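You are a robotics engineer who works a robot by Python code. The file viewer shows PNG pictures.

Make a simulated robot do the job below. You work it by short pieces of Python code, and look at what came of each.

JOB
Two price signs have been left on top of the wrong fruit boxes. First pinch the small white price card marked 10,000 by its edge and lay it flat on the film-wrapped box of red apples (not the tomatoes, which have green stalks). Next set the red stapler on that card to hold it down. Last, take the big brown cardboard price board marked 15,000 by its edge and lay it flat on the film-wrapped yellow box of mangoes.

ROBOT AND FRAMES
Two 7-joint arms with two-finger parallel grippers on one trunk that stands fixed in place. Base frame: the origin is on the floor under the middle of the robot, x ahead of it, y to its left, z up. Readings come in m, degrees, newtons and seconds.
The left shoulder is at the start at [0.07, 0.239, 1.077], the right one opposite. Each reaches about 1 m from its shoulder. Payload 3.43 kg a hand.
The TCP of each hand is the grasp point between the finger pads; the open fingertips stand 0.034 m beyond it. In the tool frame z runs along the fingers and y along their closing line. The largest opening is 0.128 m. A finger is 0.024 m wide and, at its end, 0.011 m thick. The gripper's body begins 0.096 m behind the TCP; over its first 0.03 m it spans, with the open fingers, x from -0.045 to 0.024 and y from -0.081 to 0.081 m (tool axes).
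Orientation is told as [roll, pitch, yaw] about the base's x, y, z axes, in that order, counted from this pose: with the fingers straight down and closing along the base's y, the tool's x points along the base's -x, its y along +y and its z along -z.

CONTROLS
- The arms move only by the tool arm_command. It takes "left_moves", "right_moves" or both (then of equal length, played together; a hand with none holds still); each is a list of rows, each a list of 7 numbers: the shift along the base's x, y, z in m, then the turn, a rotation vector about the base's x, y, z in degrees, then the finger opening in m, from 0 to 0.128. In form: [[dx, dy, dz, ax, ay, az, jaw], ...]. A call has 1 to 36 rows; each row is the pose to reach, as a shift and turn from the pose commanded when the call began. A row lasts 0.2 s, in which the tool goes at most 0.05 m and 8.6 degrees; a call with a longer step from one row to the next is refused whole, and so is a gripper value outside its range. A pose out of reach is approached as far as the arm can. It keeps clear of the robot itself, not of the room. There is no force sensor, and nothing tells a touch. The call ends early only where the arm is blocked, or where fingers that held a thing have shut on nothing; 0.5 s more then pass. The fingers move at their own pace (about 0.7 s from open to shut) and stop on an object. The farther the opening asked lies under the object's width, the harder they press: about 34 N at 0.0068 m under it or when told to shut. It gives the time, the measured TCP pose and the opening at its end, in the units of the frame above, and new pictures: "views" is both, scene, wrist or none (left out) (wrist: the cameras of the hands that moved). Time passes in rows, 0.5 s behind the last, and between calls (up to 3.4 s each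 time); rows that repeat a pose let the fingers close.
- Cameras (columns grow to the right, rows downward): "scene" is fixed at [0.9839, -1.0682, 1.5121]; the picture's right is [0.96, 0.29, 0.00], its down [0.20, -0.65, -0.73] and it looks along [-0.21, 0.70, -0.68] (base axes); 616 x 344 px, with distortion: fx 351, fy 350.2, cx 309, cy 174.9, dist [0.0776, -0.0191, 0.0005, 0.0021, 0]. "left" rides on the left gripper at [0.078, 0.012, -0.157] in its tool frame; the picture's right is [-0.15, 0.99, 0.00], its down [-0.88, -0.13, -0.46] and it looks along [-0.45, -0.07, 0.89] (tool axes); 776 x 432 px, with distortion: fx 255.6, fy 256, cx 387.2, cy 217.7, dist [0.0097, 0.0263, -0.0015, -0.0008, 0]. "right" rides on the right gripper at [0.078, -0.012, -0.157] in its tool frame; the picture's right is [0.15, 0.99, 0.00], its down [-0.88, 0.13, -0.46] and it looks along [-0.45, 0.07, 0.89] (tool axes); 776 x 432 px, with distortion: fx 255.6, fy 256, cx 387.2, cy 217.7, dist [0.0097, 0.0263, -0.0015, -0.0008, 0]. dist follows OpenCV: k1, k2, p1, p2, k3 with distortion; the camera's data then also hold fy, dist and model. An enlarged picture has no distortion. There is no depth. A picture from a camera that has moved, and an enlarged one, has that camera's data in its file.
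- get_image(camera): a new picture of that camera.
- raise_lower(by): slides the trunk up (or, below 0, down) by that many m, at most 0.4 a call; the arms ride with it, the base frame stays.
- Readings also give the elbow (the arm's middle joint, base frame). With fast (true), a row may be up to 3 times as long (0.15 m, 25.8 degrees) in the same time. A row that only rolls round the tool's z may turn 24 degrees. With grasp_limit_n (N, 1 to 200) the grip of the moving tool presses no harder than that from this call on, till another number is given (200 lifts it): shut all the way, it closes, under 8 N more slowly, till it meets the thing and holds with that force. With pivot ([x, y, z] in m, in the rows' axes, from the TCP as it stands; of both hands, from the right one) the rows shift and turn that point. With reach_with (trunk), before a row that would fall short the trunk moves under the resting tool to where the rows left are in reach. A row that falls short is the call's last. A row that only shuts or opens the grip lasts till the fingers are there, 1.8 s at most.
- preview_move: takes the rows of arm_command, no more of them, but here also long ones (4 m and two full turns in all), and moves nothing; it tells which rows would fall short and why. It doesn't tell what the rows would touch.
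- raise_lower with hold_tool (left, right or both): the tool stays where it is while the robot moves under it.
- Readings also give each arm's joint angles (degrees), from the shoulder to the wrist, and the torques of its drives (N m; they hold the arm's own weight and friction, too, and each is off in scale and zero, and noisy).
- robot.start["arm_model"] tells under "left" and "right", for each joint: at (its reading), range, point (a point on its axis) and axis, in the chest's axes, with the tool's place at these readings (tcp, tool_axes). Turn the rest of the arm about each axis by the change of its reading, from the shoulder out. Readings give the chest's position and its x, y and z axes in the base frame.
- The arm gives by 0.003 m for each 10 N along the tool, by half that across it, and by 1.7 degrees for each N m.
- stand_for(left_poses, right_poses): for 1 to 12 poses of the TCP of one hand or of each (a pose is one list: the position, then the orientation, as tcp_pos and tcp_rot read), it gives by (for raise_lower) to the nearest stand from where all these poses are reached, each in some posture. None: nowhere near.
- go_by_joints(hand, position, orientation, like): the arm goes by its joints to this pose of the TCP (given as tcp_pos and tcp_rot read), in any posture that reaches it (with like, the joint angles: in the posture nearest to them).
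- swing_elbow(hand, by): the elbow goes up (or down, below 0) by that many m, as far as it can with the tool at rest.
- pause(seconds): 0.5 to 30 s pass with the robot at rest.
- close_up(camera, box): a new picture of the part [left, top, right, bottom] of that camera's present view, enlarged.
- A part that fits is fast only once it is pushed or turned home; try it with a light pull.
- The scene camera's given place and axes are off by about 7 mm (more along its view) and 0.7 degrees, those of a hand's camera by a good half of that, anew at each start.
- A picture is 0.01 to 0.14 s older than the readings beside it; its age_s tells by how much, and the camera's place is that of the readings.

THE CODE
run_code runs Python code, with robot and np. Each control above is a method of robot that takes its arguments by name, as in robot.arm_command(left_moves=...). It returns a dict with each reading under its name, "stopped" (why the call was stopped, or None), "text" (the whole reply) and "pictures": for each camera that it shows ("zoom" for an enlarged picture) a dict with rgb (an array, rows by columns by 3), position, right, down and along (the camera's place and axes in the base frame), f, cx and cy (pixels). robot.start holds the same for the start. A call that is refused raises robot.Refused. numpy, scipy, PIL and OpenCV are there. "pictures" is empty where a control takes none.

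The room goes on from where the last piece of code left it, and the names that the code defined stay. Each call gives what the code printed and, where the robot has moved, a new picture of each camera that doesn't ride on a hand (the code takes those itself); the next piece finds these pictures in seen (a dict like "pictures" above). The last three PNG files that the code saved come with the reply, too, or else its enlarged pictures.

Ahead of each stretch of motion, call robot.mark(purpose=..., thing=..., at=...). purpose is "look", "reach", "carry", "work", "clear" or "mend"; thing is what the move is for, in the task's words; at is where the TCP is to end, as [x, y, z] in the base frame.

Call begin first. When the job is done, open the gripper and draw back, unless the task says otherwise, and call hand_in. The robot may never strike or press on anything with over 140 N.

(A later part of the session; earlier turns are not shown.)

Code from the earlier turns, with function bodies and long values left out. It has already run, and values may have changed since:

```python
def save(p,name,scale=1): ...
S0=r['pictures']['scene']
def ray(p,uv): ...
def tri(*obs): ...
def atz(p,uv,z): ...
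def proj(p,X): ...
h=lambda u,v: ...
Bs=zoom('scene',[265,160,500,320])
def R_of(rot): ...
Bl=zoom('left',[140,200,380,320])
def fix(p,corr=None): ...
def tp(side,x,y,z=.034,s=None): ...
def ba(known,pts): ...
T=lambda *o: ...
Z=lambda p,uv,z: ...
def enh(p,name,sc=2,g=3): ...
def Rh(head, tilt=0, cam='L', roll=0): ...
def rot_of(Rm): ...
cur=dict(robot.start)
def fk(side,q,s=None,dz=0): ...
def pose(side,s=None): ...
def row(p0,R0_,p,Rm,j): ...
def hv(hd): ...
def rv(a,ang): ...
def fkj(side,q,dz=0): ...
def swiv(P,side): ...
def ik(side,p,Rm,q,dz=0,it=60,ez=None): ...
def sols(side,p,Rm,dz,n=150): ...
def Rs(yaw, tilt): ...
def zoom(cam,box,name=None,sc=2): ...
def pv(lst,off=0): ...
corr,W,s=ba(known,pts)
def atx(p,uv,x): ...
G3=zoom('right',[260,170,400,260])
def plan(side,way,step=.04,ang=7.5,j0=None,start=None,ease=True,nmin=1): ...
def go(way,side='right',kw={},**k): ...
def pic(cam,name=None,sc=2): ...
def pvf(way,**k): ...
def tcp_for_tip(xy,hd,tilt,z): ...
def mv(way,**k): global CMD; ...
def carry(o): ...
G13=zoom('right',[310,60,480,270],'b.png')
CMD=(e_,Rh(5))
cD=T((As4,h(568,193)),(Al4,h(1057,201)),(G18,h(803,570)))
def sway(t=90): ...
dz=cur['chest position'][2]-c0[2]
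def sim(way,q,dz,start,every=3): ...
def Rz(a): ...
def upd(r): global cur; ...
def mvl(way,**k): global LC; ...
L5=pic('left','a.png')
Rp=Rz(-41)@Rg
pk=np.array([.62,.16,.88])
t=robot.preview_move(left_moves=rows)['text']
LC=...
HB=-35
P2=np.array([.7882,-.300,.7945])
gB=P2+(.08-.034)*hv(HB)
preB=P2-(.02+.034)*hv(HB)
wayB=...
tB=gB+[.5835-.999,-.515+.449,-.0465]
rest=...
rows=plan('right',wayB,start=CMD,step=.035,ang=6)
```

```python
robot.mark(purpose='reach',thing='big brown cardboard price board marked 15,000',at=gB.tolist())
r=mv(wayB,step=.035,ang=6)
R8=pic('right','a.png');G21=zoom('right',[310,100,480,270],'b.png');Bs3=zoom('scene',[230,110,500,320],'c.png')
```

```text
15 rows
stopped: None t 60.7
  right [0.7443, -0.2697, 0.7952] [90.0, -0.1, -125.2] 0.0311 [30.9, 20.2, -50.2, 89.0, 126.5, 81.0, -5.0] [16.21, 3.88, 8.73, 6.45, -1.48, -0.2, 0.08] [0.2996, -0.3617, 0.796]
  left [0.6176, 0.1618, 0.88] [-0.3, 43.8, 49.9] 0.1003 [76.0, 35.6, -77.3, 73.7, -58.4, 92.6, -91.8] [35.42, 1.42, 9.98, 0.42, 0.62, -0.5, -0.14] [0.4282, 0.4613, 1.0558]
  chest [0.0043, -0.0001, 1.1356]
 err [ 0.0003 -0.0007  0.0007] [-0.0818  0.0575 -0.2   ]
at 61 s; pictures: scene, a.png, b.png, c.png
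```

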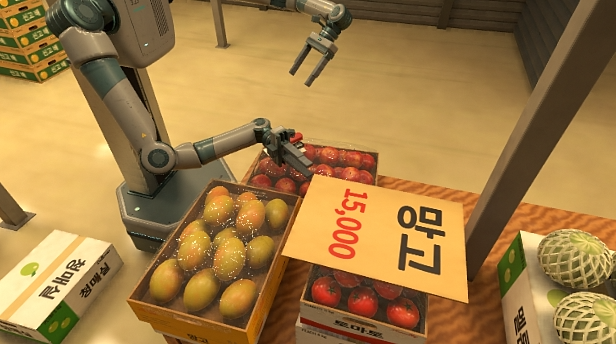

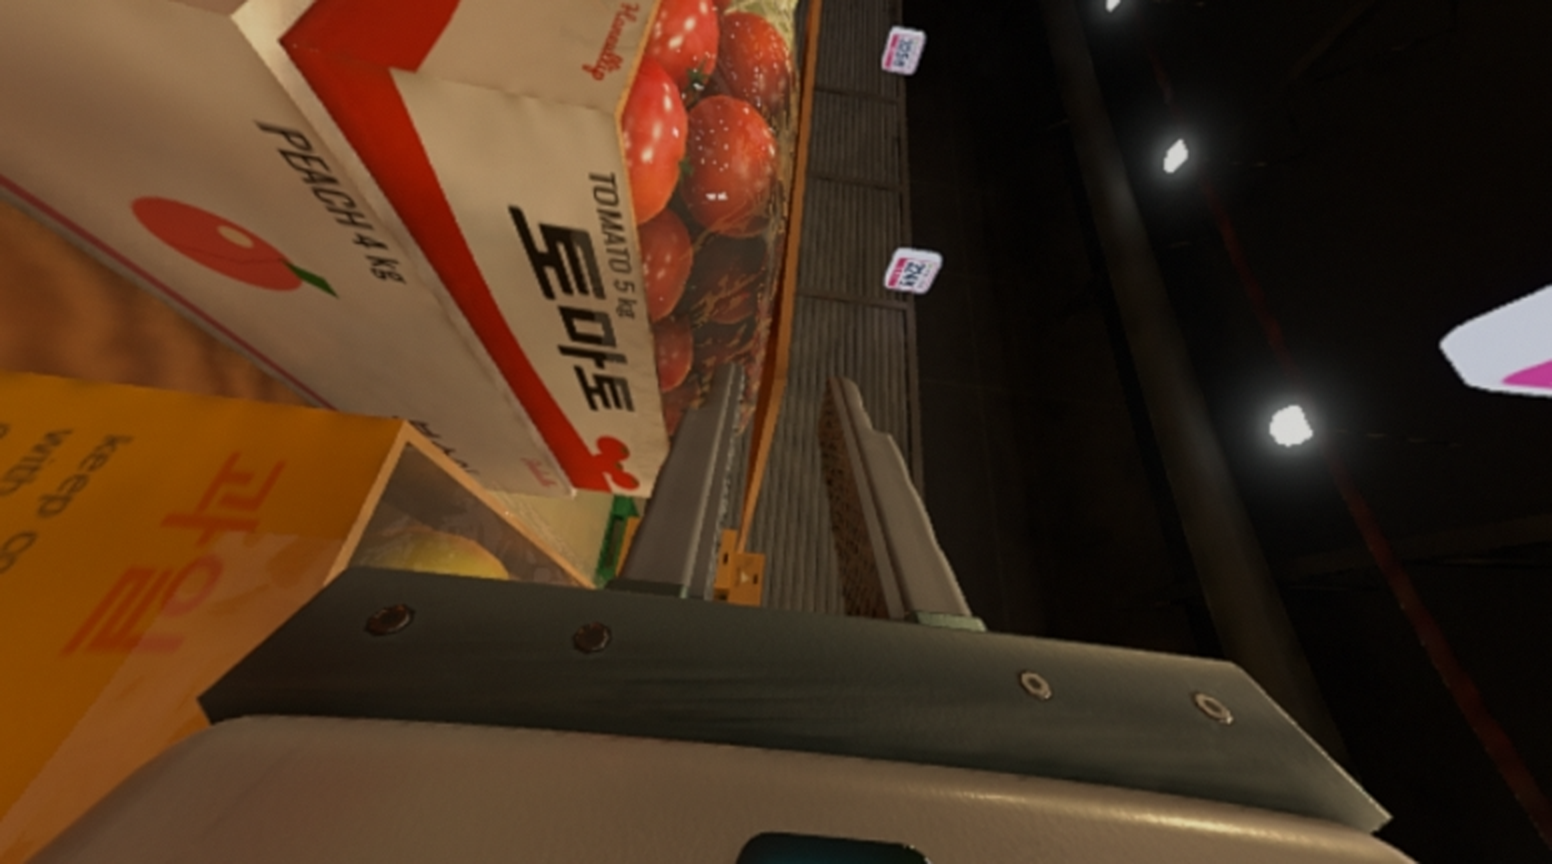

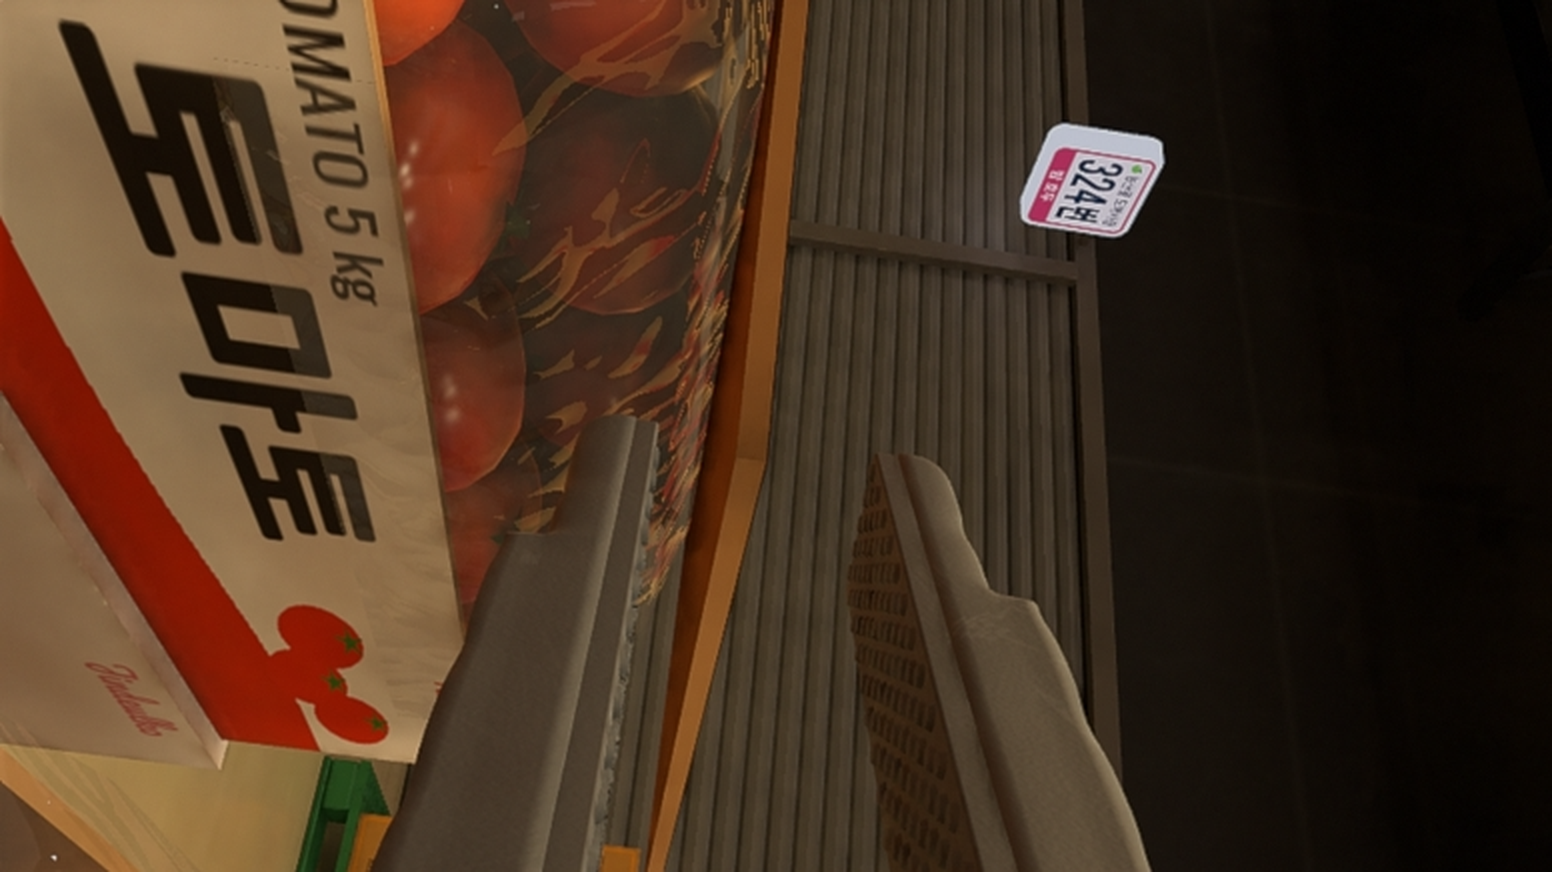

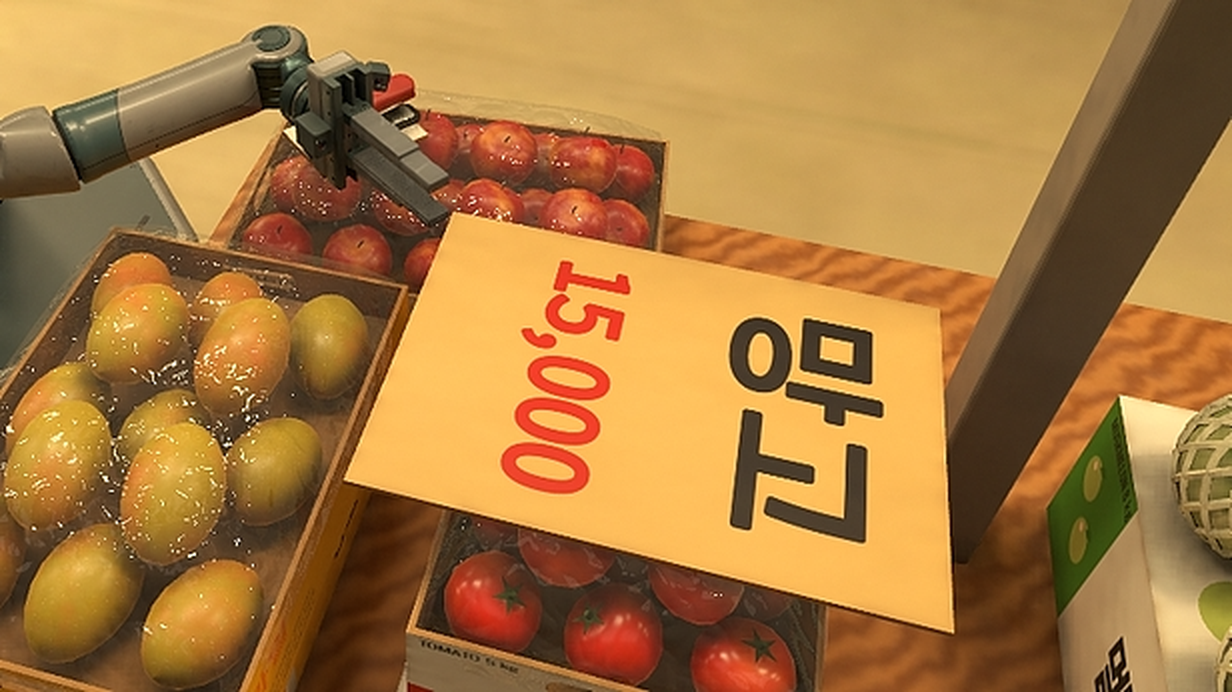

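```python
Pc,e=T((Bs3,h(453,211)),(G21,h(766,461)));print(Pc,e)
gB=np.r_[P2[:2],Pc[2]-.002]+(.07-.034)*hv(HB)
robot.mark(purpose='reach',thing='big brown cardboard price board marked 15,000',at=gB.tolist())
r=mv([(gB,Rh(HB),.024)],step=.018,j0=.03)
if r and not r['stopped'] and np.linalg.norm(pose('right')[0]-gB)<.004:
    r=upd(robot.arm_command(right_moves=[[0,0,0,0,0,0,0.]],grasp_limit_n=34))
R9=pic('right','a.png');G22=zoom('right',[310,0,480,290],'b.png');Bs4=zoom('scene',[230,110,500,320],'c.png')
```

```text
[ 0.7868 -0.2988  0.7973] [0.001, 0.001]
6 rows
stopped: None t 62.5
  right [0.8177, -0.3209, 0.7967] [89.8, 0.1, -125.0] 0.0249 [37.3, 20.5, -48.0, 75.3, 129.6, 70.8, 0.0] [19.2, 3.41, 8.56, 6.4, -1.59, -0.13, 0.05] [0.339, -0.3699, 0.8241]
  left [0.6175, 0.1617, 0.8801] [-0.3, 43.8, 49.9] 0.1003 [76.0, 35.6, -77.3, 73.8, -58.4, 92.5, -91.8] [35.37, 1.44, 10.86, 0.64, 0.73, -0.36, -0.2] [0.4282, 0.4613, 1.0558]
  chest [0.0045, -0.0002, 1.1358]
 err [ 0.     -0.0003  0.0014] [0.1966 0.1065 0.0002]
stopped: None t 63.1
  right [0.818, -0.3208, 0.7963] [89.8, 0.0, -125.0] 0.0048 [37.3, 20.5, -48.0, 75.3, 129.6, 70.8, -0.1] [19.02, 4.47, 8.57, 6.41, -1.67, -0.04, 0.08] [0.3355, -0.3663, 0.826]
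  left [0.6177, 0.1617, 0.88] [-0.3, 43.8, 49.9] 0.1003 [76.0, 35.6, -77.3, 73.7, -58.4, 92.5, -91.8] [35.67, 0.81, 10.29, 1.48, 0.56, -0.47, 0.06] [0.4282, 0.4613, 1.0558]
  chest [0.0046, -0.0002, 1.1358]
at 63 s; pictures: scene, a.png, b.png, c.png
```

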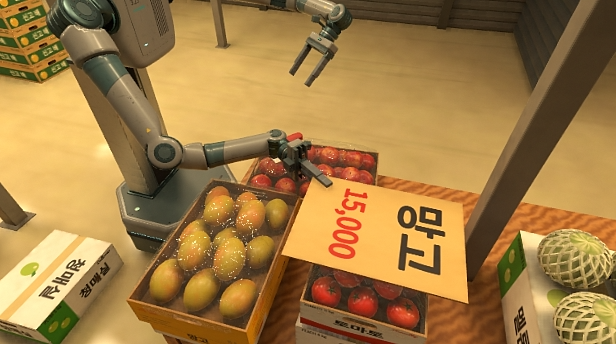

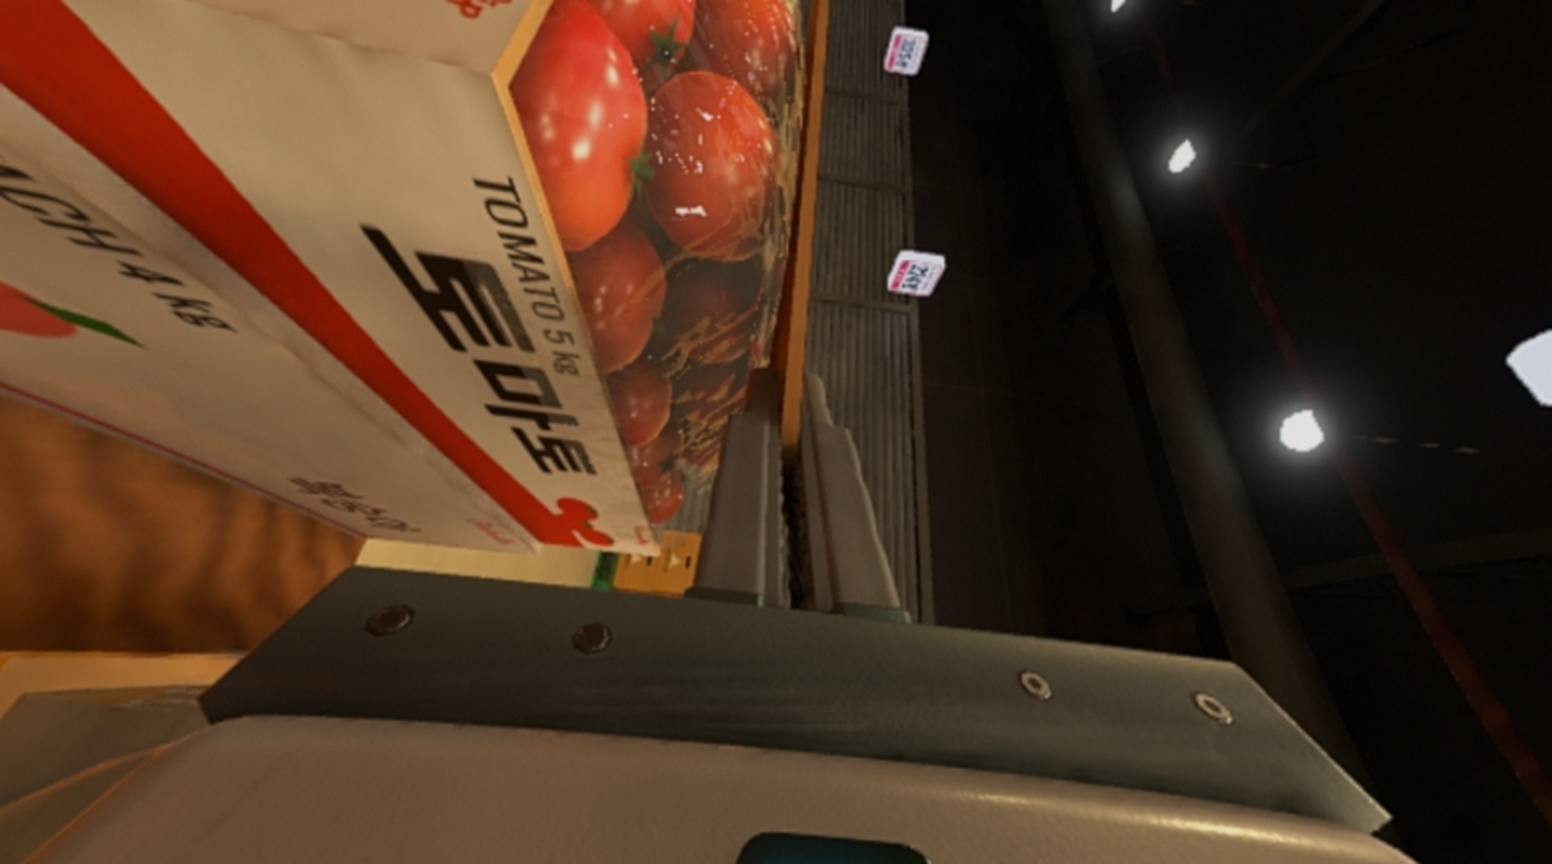

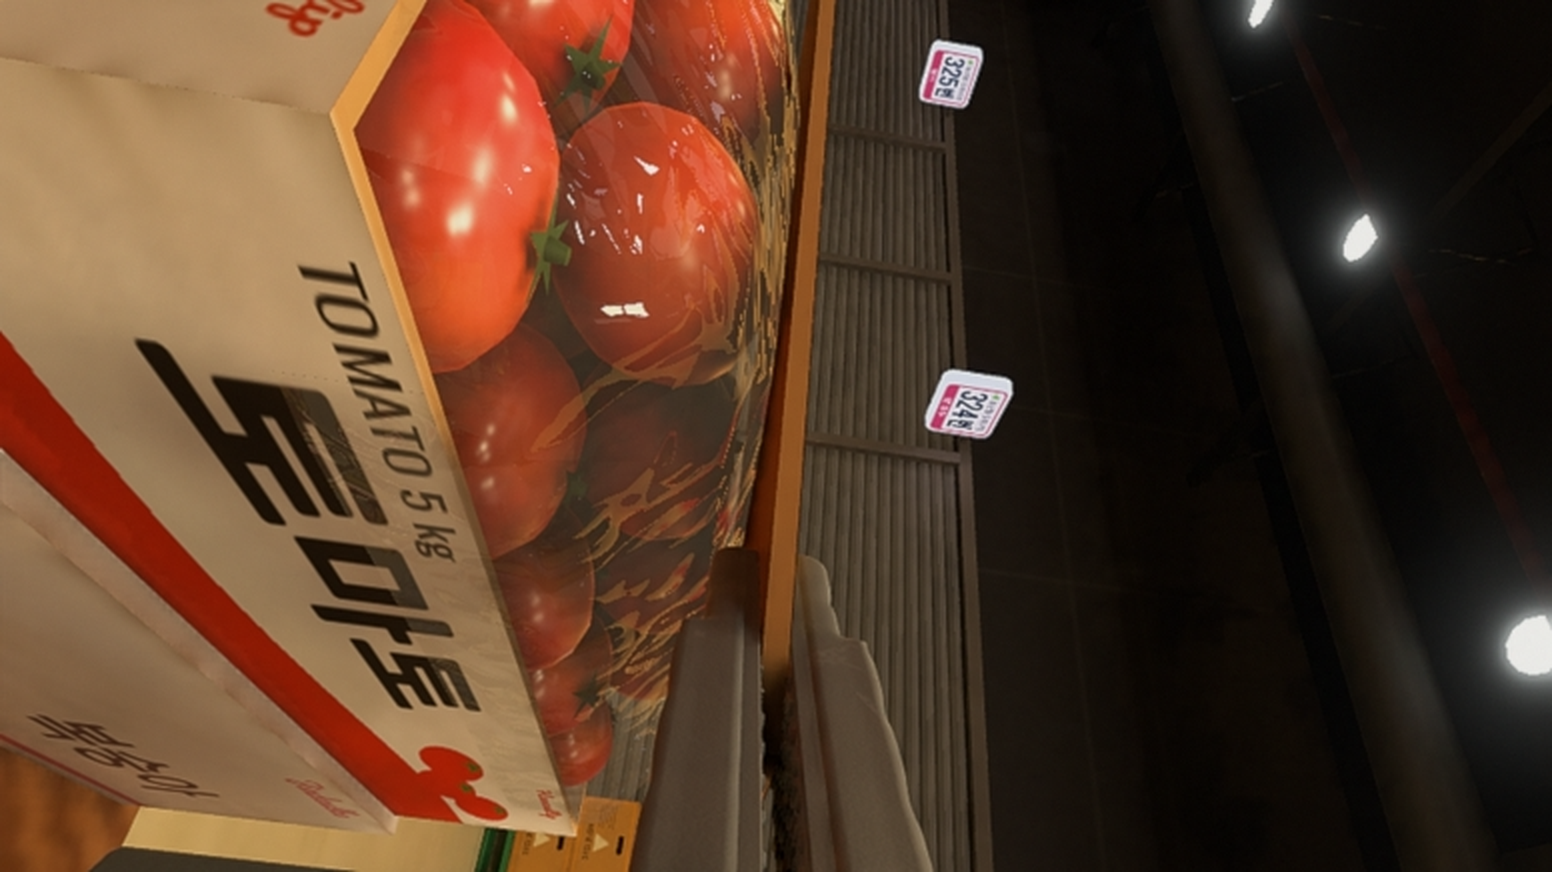

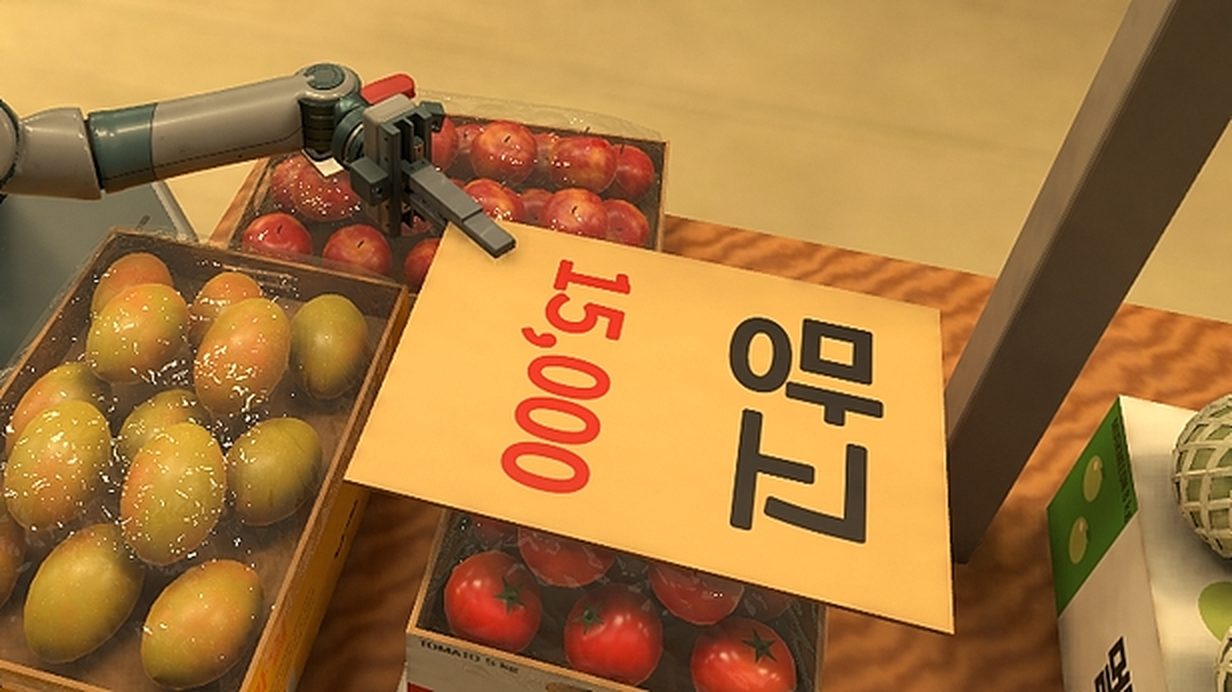

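```python
tB=gB+[.5835-.999,-.515+.449,0];tB[2]=.7485
robot.mark(purpose='carry',thing='big brown cardboard price board marked 15,000',at=tB.tolist())
r=mv([(gB+[-.003,0,.025],Rh(HB),0.),(gB+[-.025,-.003,.06],Rh(HB),0.)],step=.013,j0=0.)
G23=zoom('right',[310,0,480,290],'b.png');Bs5=zoom('scene',[230,110,500,320],'c.png')
```

```text
6 rows
stopped: None t 64.8
  right [0.7934, -0.3242, 0.8555] [89.7, 0.1, -124.9] 0.0048 [36.8, 24.3, -46.2, 88.8, 134.4, 76.2, -9.4] [18.29, 6.47, 9.8, 6.9, -2.2, -0.17, -0.02] [0.3269, -0.3962, 0.8294]
  left [0.6177, 0.1616, 0.88] [-0.3, 43.8, 49.9] 0.1003 [76.1, 35.6, -77.3, 73.7, -58.4, 92.6, -91.7] [35.07, 1.44, 10.7, 0.18, 0.57, -0.54, -0.32] [0.4282, 0.4613, 1.0558]
  chest [0.0055, 0.0014, 1.1347]
 err [ 0.0007 -0.0006  0.0002] [0.2538 0.1886 0.1003]
at 65 s; pictures: scene, b.png, c.png
```

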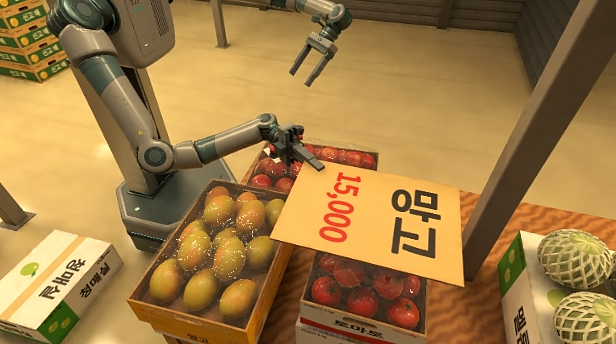

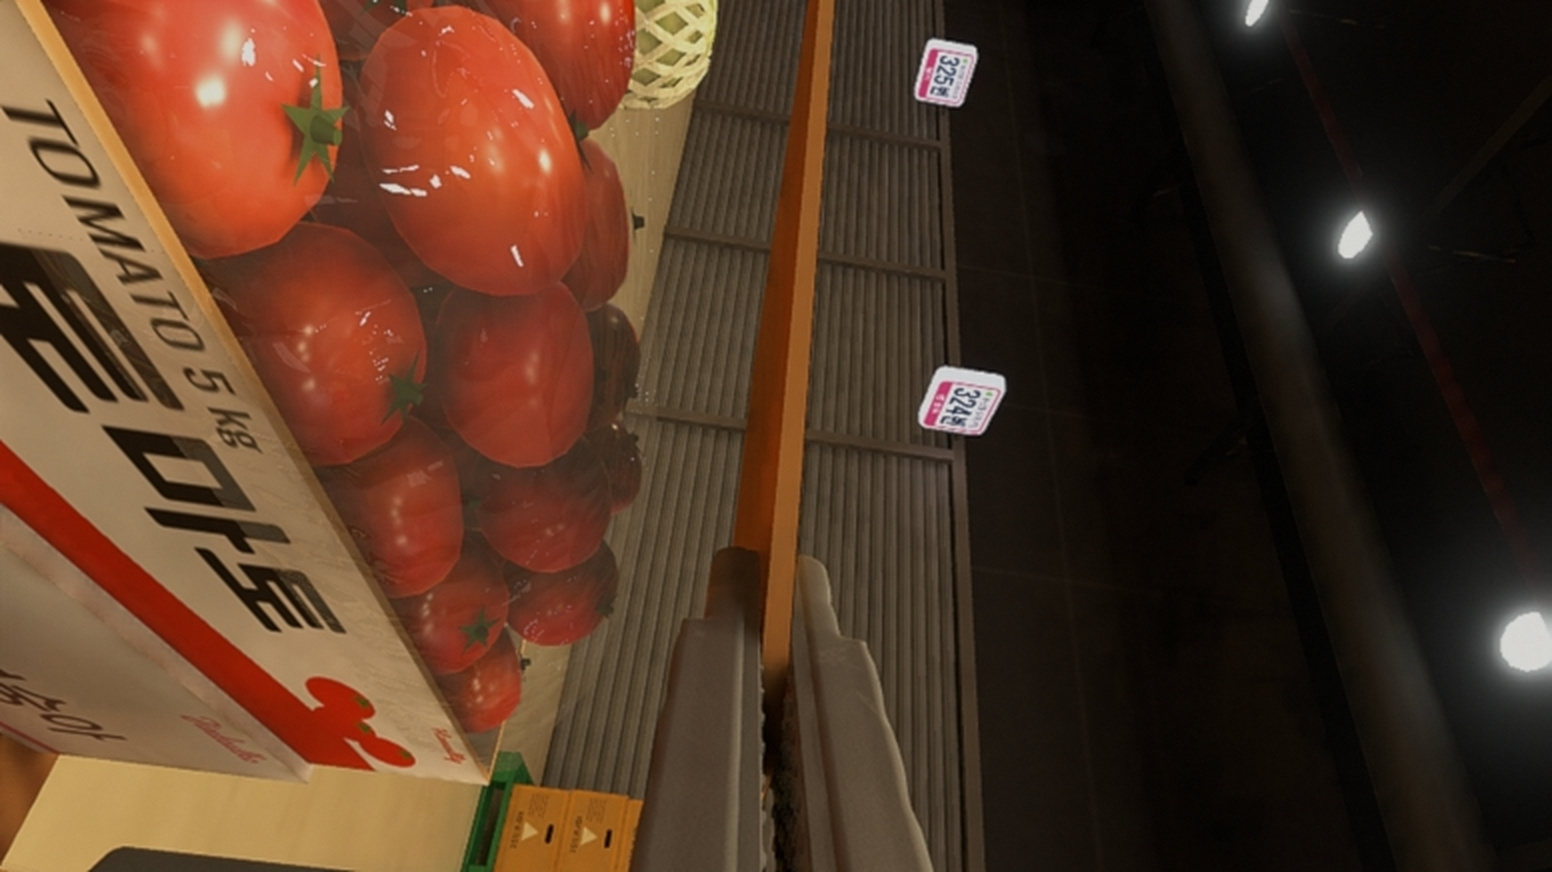

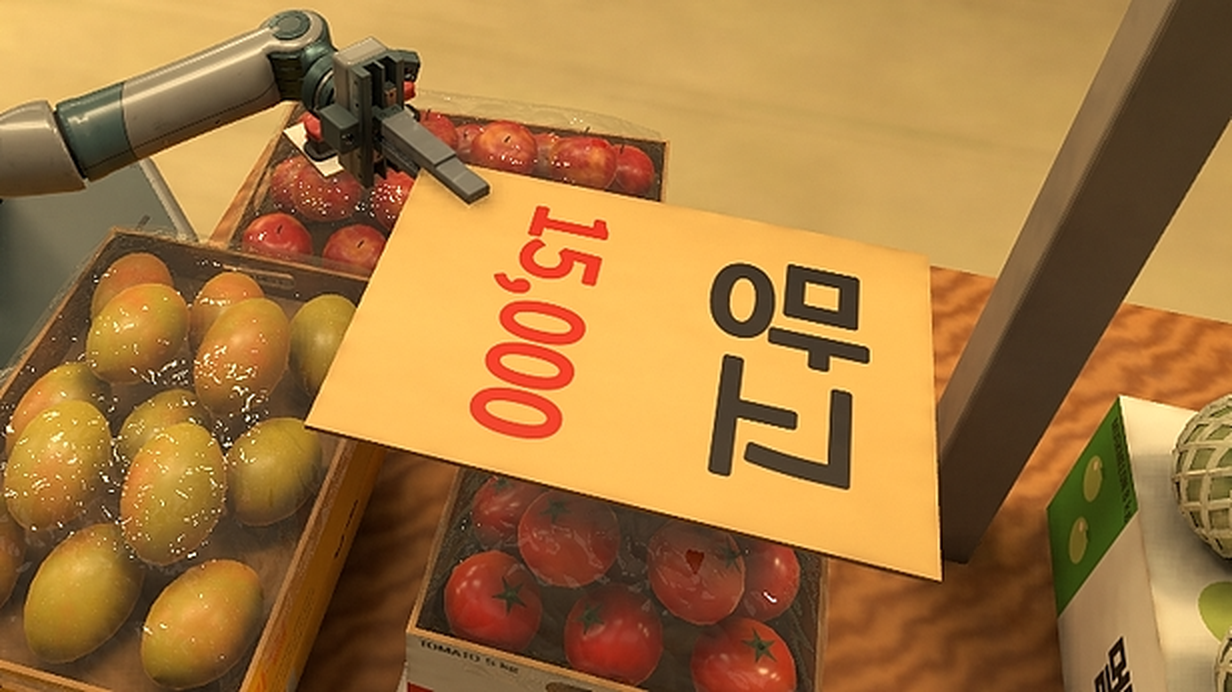

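```python
r=mv([([.48,-.373,.852],Rh(HB),0.),([.415,-.384,.82],Rh(HB),0.),(tB+[0,0,.014],Rh(HB),0.)],step=.028,j0=0.)
G24=zoom('right',[310,0,480,290],'b.png');Bs6=zoom('scene',[80,140,350,344],'c.png')
```

```text
18 rows
stopped: None t 69.3
  right [0.4024, -0.3887, 0.7644] [89.7, 0.2, -124.9] 0.0048 [-8.1, 48.7, -53.2, 129.5, 110.5, 97.9, 6.5] [3.56, 15.68, 5.51, 7.14, -2.32, 0.01, -0.03] [0.0452, -0.543, 0.8328]
  left [0.6163, 0.1624, 0.8805] [-0.2, 43.8, 50.0] 0.1003 [76.0, 35.4, -77.3, 73.2, -58.4, 92.7, -91.9] [36.08, 1.48, 9.42, 0.3, 0.63, -0.45, 0.08] [0.4304, 0.4602, 1.053]
  chest [0.004, -0.0004, 1.1363]
 err [ 0.0002 -0.0021  0.0019] [0.3358 0.1313 0.1005]
at 69 s; pictures: scene, b.png, c.png
```

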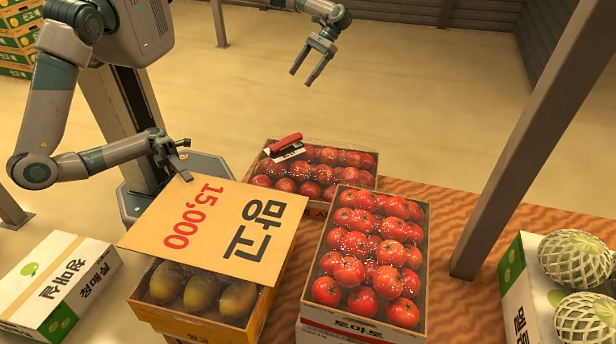

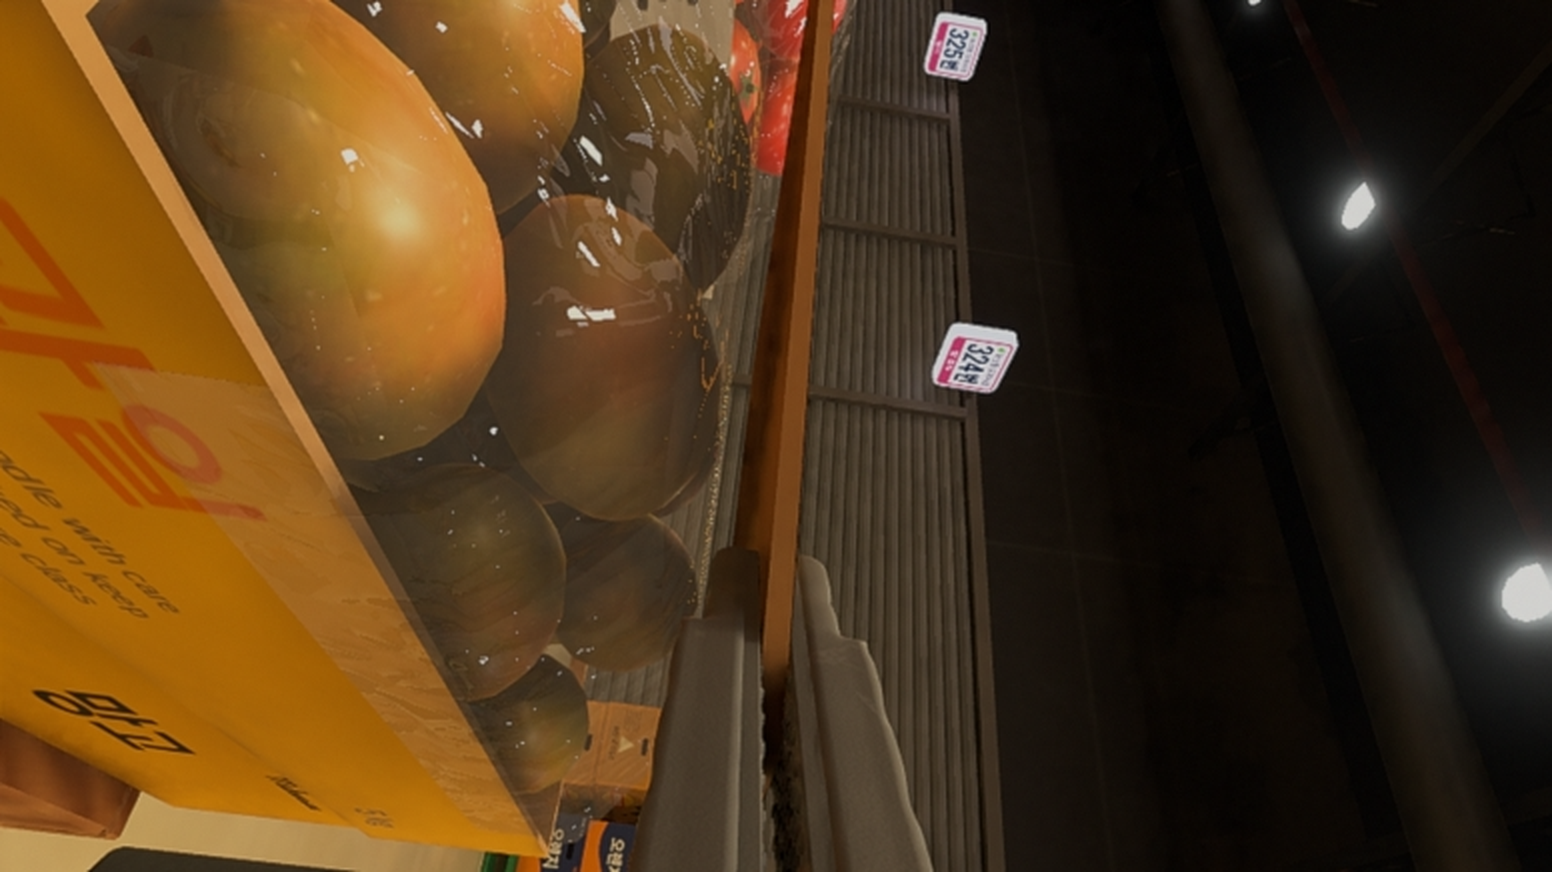

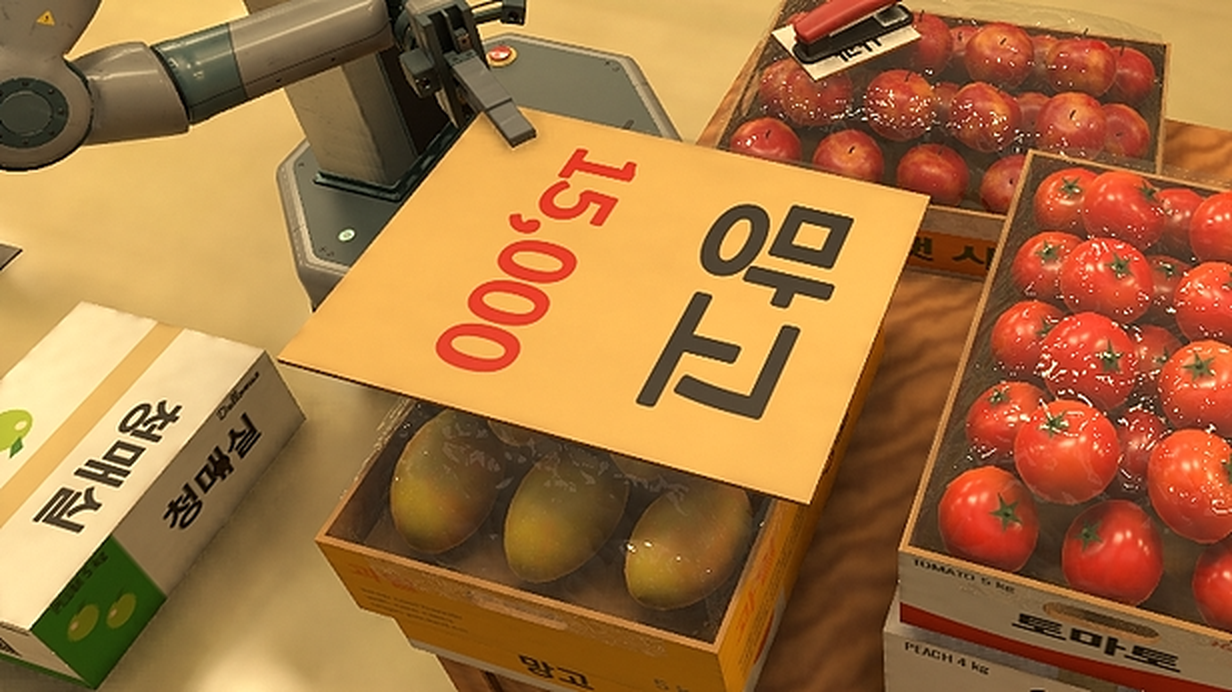

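```python
r=mv([(np.r_[tB[:2],.7478],Rh(HB),0.)],step=.005,j0=0.)
G25=zoom('right',[310,0,480,290],'a.png')
eB=CMD[0]+[-.085,.07,0]
rows=[[0,0,0,0,0,0,.03]]+plan('right',[(CMD[0]+[-.06,.048,0],Rh(HB),.045),(eB,Rh(HB),.09)],start=CMD,step=.02,j0=.03)
t=robot.preview_move(right_moves=rows)['text'];print(t)
for alt,hd in (([-.115,0,0],-35),([-.12,.01,0],-25),([-.11,.05,0],-25),([-.13,.03,0],-20)):
    print(alt,hd,pvf([(CMD[0]+alt,Rh(hd),.09)],start=CMD,step=.02))
```

```text
3 rows
stopped: None t 70.3
  right [0.4022, -0.3872, 0.7499] [90.0, 0.1, -124.9] 0.0048 [-8.4, 47.6, -53.6, 126.8, 109.6, 97.1, 8.3] [2.78, 15.52, 5.01, 7.25, -2.13, 0.04, 0.1] [0.0414, -0.5368, 0.8254]
  left [0.6163, 0.1625, 0.8804] [-0.2, 43.8, 50.0] 0.1003 [76.0, 35.4, -77.3, 73.2, -58.4, 92.7, -91.9] [35.56, 0.32, 10.16, 0.89, 0.65, -0.53, -0.17] [0.4304, 0.4602, 1.053]
  chest [0.004, -0.0003, 1.1363]
 err [ 0.     -0.0006  0.0021] [ 0.082  -0.0573  0.1   ]
every row is in reach
[-0.115, 0, 0] -35 (7, 'every row is in reach')
[-0.12, 0.01, 0] -25 (7, 'every row is in reach')
[-0.11, 0.05, 0] -25 (7, 'every row is in reach')
[-0.13, 0.03, 0] -20 (8, 'every row is in reach')
at 70 s; pictures: scene, a.png
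```

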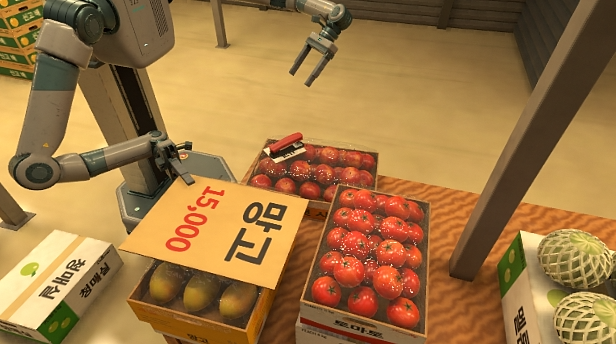

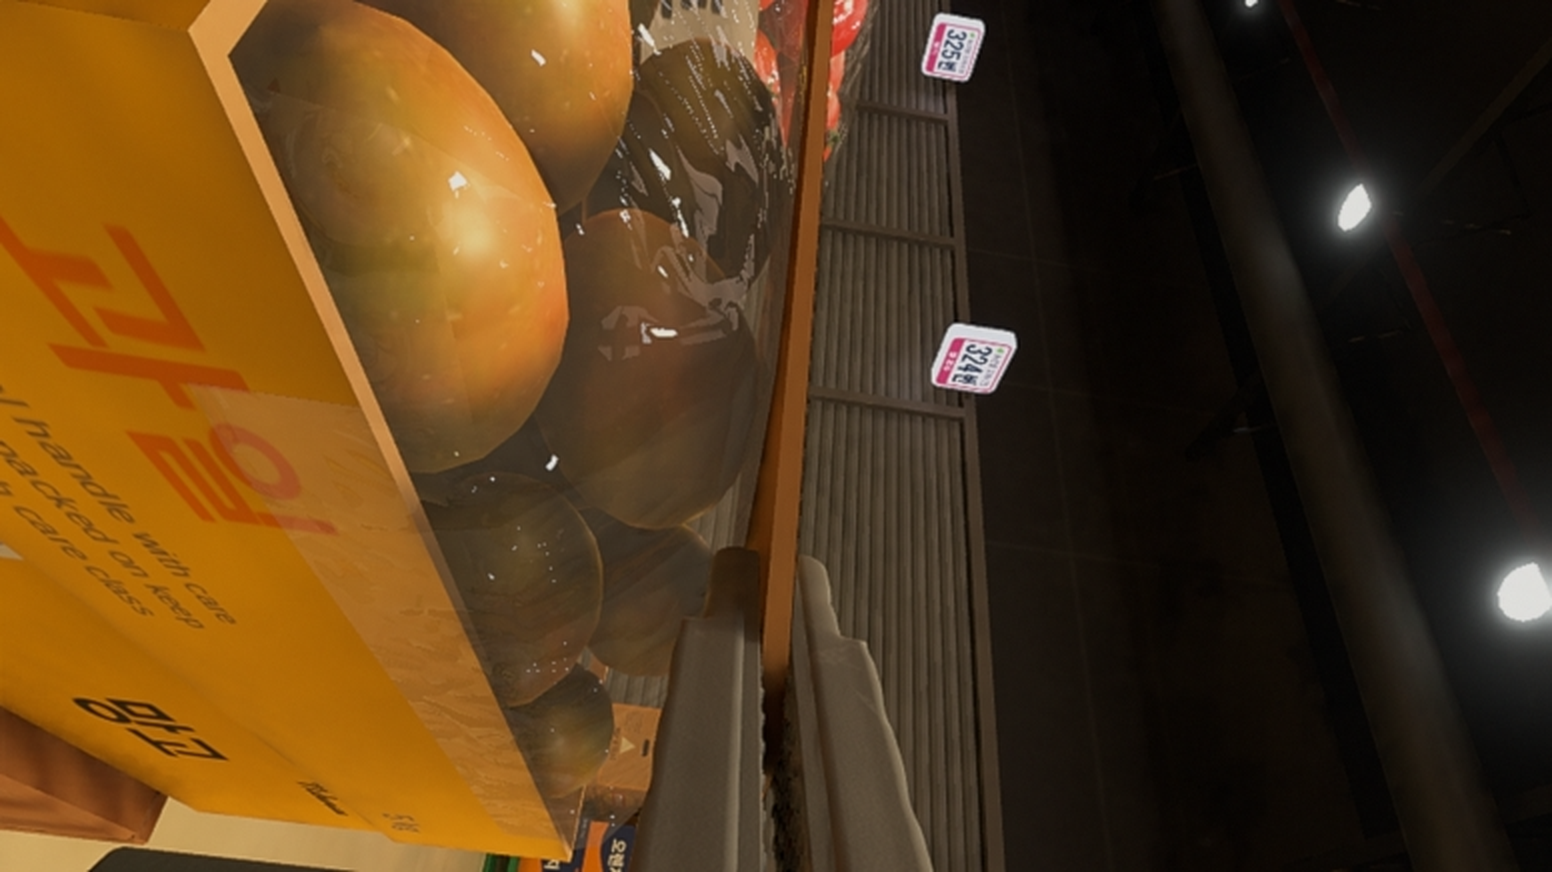

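```python
print('post behind',Z(S0,(15,218),0))
eB=np.array([.255,-.34,.75])
robot.mark(purpose='clear',thing='big brown cardboard price board marked 15,000',at=eB.tolist())
rows=[[0,0,0,0,0,0,.03]]+plan('right',[(CMD[0]+[-.07,.028,0],Rh(-28),.05),(eB,Rh(-18),.128)],start=CMD,step=.022,j0=.03)
t=robot.preview_move(right_moves=rows)['text'];print(t)
if 'every' in t:
    r=upd(robot.arm_command(right_moves=rows));CMD=(eB,Rh(-18))
R10=pic('right','a.png');Bs7=zoom('scene',[80,120,440,344],'b.png');L7=pic('left','c.png')
```

```text
post behind [-0.8717 -0.254   0.    ]
every row is in reach
stopped: None t 73.7
  right [0.2548, -0.3411, 0.75] [89.6, 0.2, -108.0] 0.1277 [-24.6, 55.0, -66.6, 130.8, 87.0, 96.0, 17.9] [-3.03, 16.89, 0.79, 7.0, -1.42, 0.22, 0.05] [-0.0302, -0.572, 0.8868]
  left [0.6162, 0.1624, 0.8805] [-0.2, 43.8, 50.0] 0.1003 [76.0, 35.3, -77.3, 73.1, -58.4, 92.7, -92.0] [36.17, 1.79, 10.37, 0.32, 0.64, -0.41, -0.16] [0.4304, 0.4602, 1.053]
  chest [0.0023, -0.0002, 1.1375]
at 74 s; pictures: scene, a.png, b.png, c.png
```

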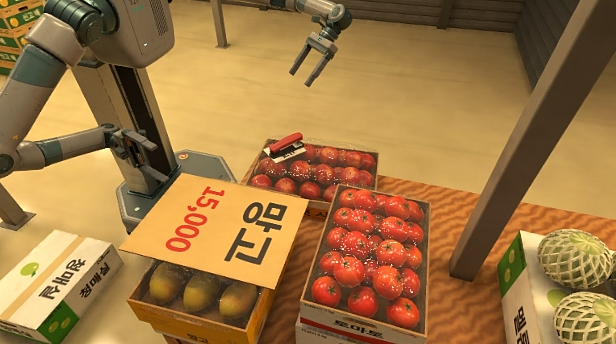

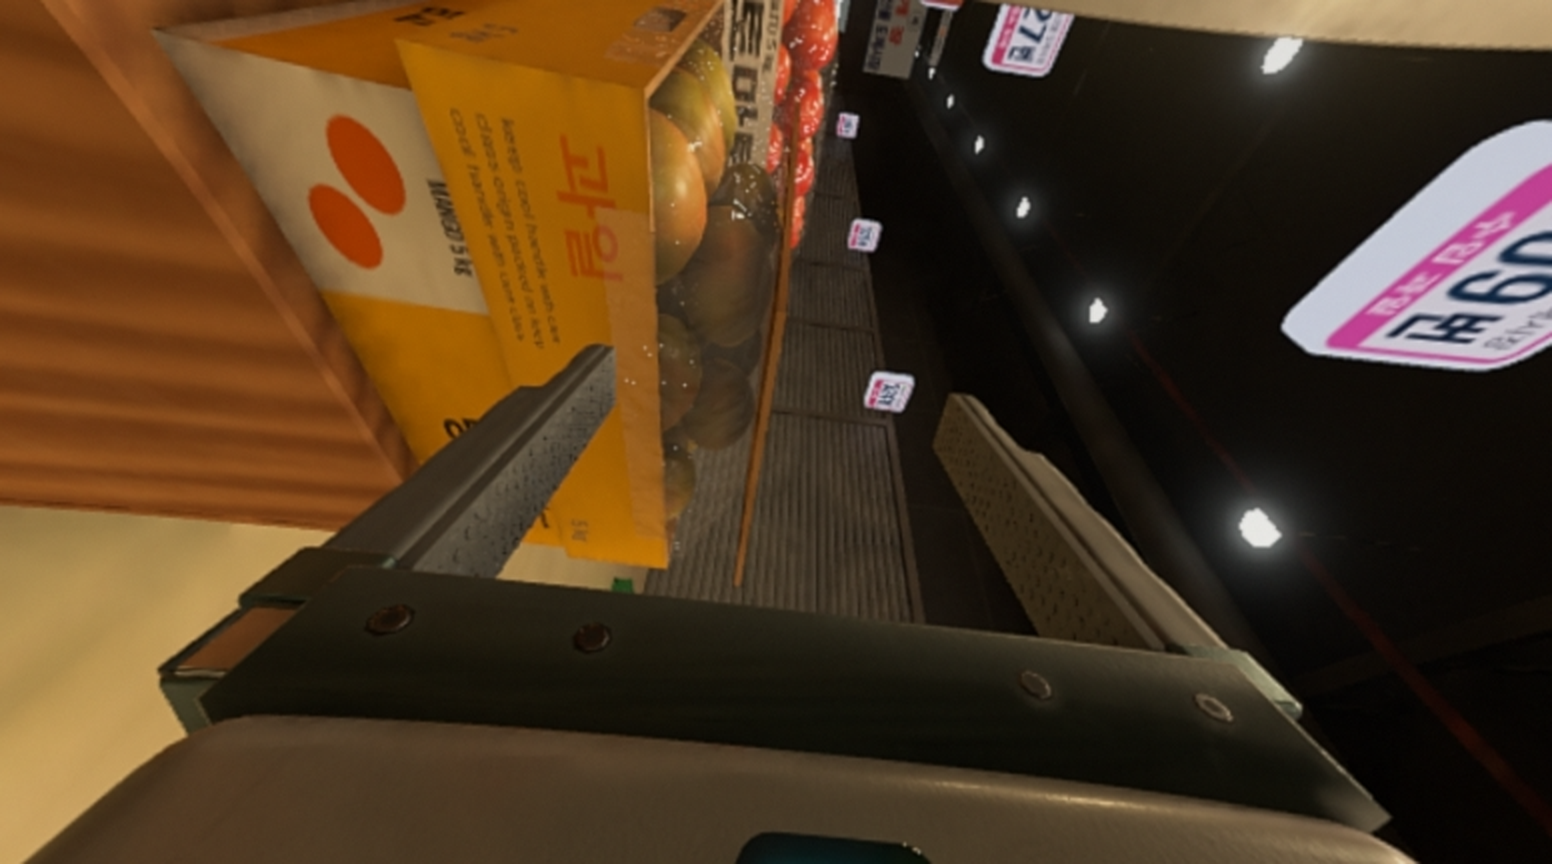

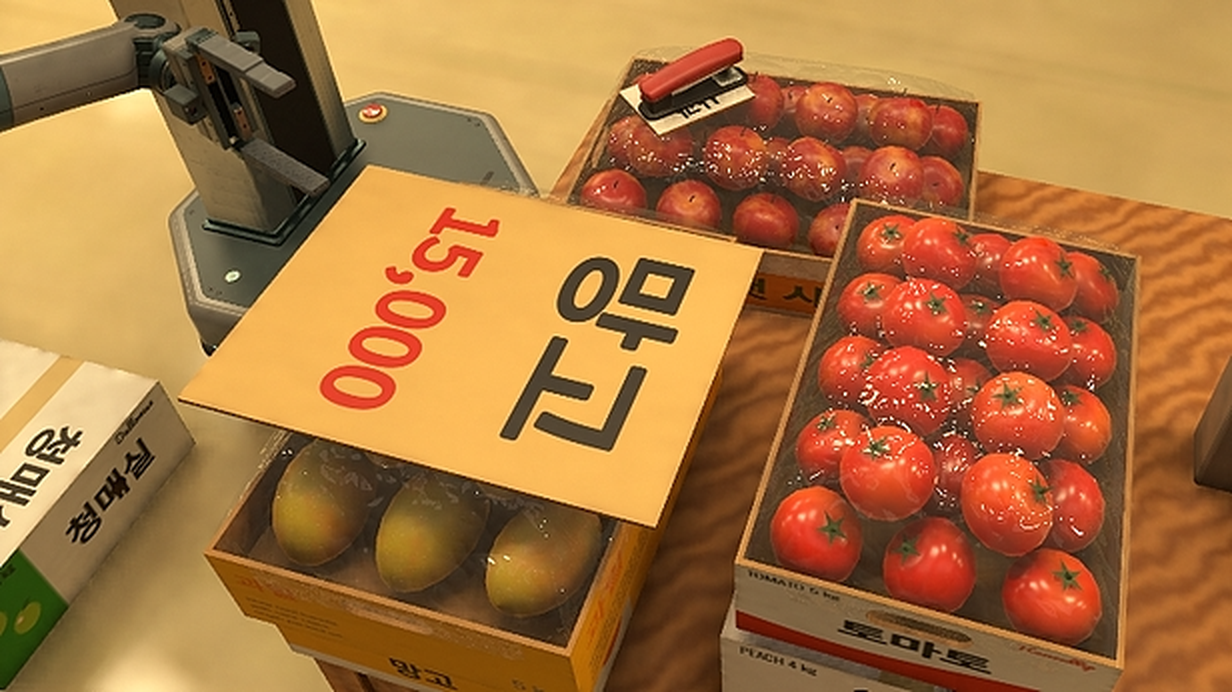

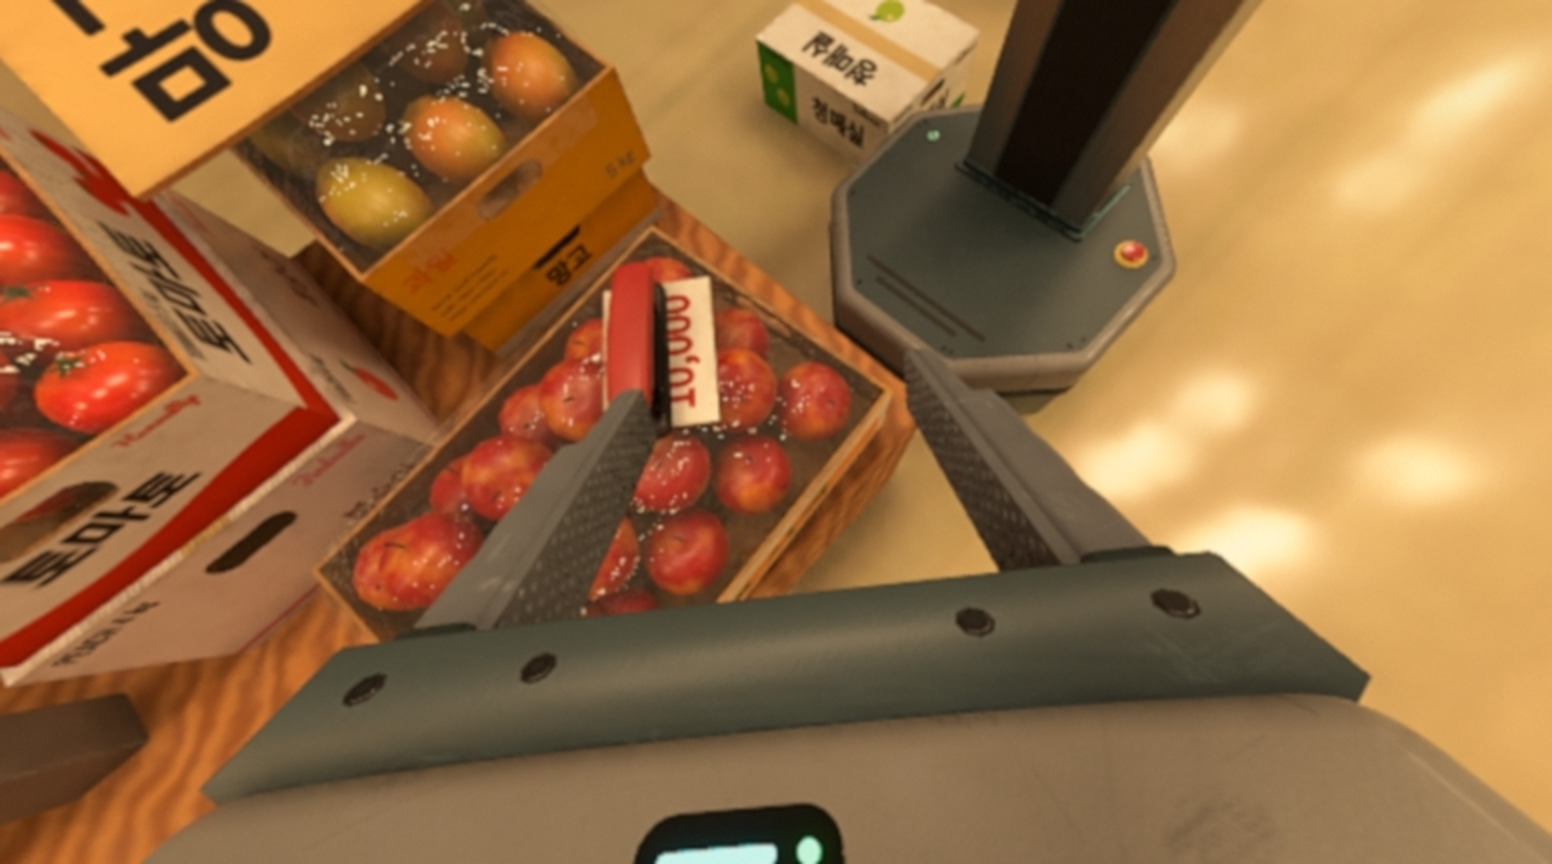

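```python
print('board corners',T((Bs7,h(178,397)),(R10,h(742,586))),T((Bs7,h(763,249)),(L7,h(134,196))))
cs=[Z(Bs7,h(*uv),.7505) for uv in [(178,397),(367,164),(763,249),(656,526)]];print(np.mean(cs,0))
print('mango corner',Z(Bs7,h(204,553),.668),'was',W['M4'])
print('apple corner',Z(Bs7,h(982,102),.562),'was',W['A2'])
Ss6=zoom('scene',[220,95,340,195],'a.png')
print('card D',T((Ss6,h(496,377)),(L7,h(710,277))),'was',cD[0])
```

```text
board corners (array([ 0.3727, -0.6649,  0.7512]), [0.0008, 0.0008]) (array([ 0.7894, -0.3633,  0.7501]), [0.0014, 0.0014])
[ 0.5817 -0.5138  0.7505]
mango corner [ 0.4273 -0.7467  0.668 ] was [ 0.4193 -0.7488  0.668 ]
apple corner [0.9548 0.162  0.562 ] was [0.954  0.1602 0.5622]
card D (array([ 0.5133, -0.056 ,  0.643 ]), [0.001, 0.001]) was [ 0.5153 -0.0571  0.6444]
at 74 s; pictures: a.png
```

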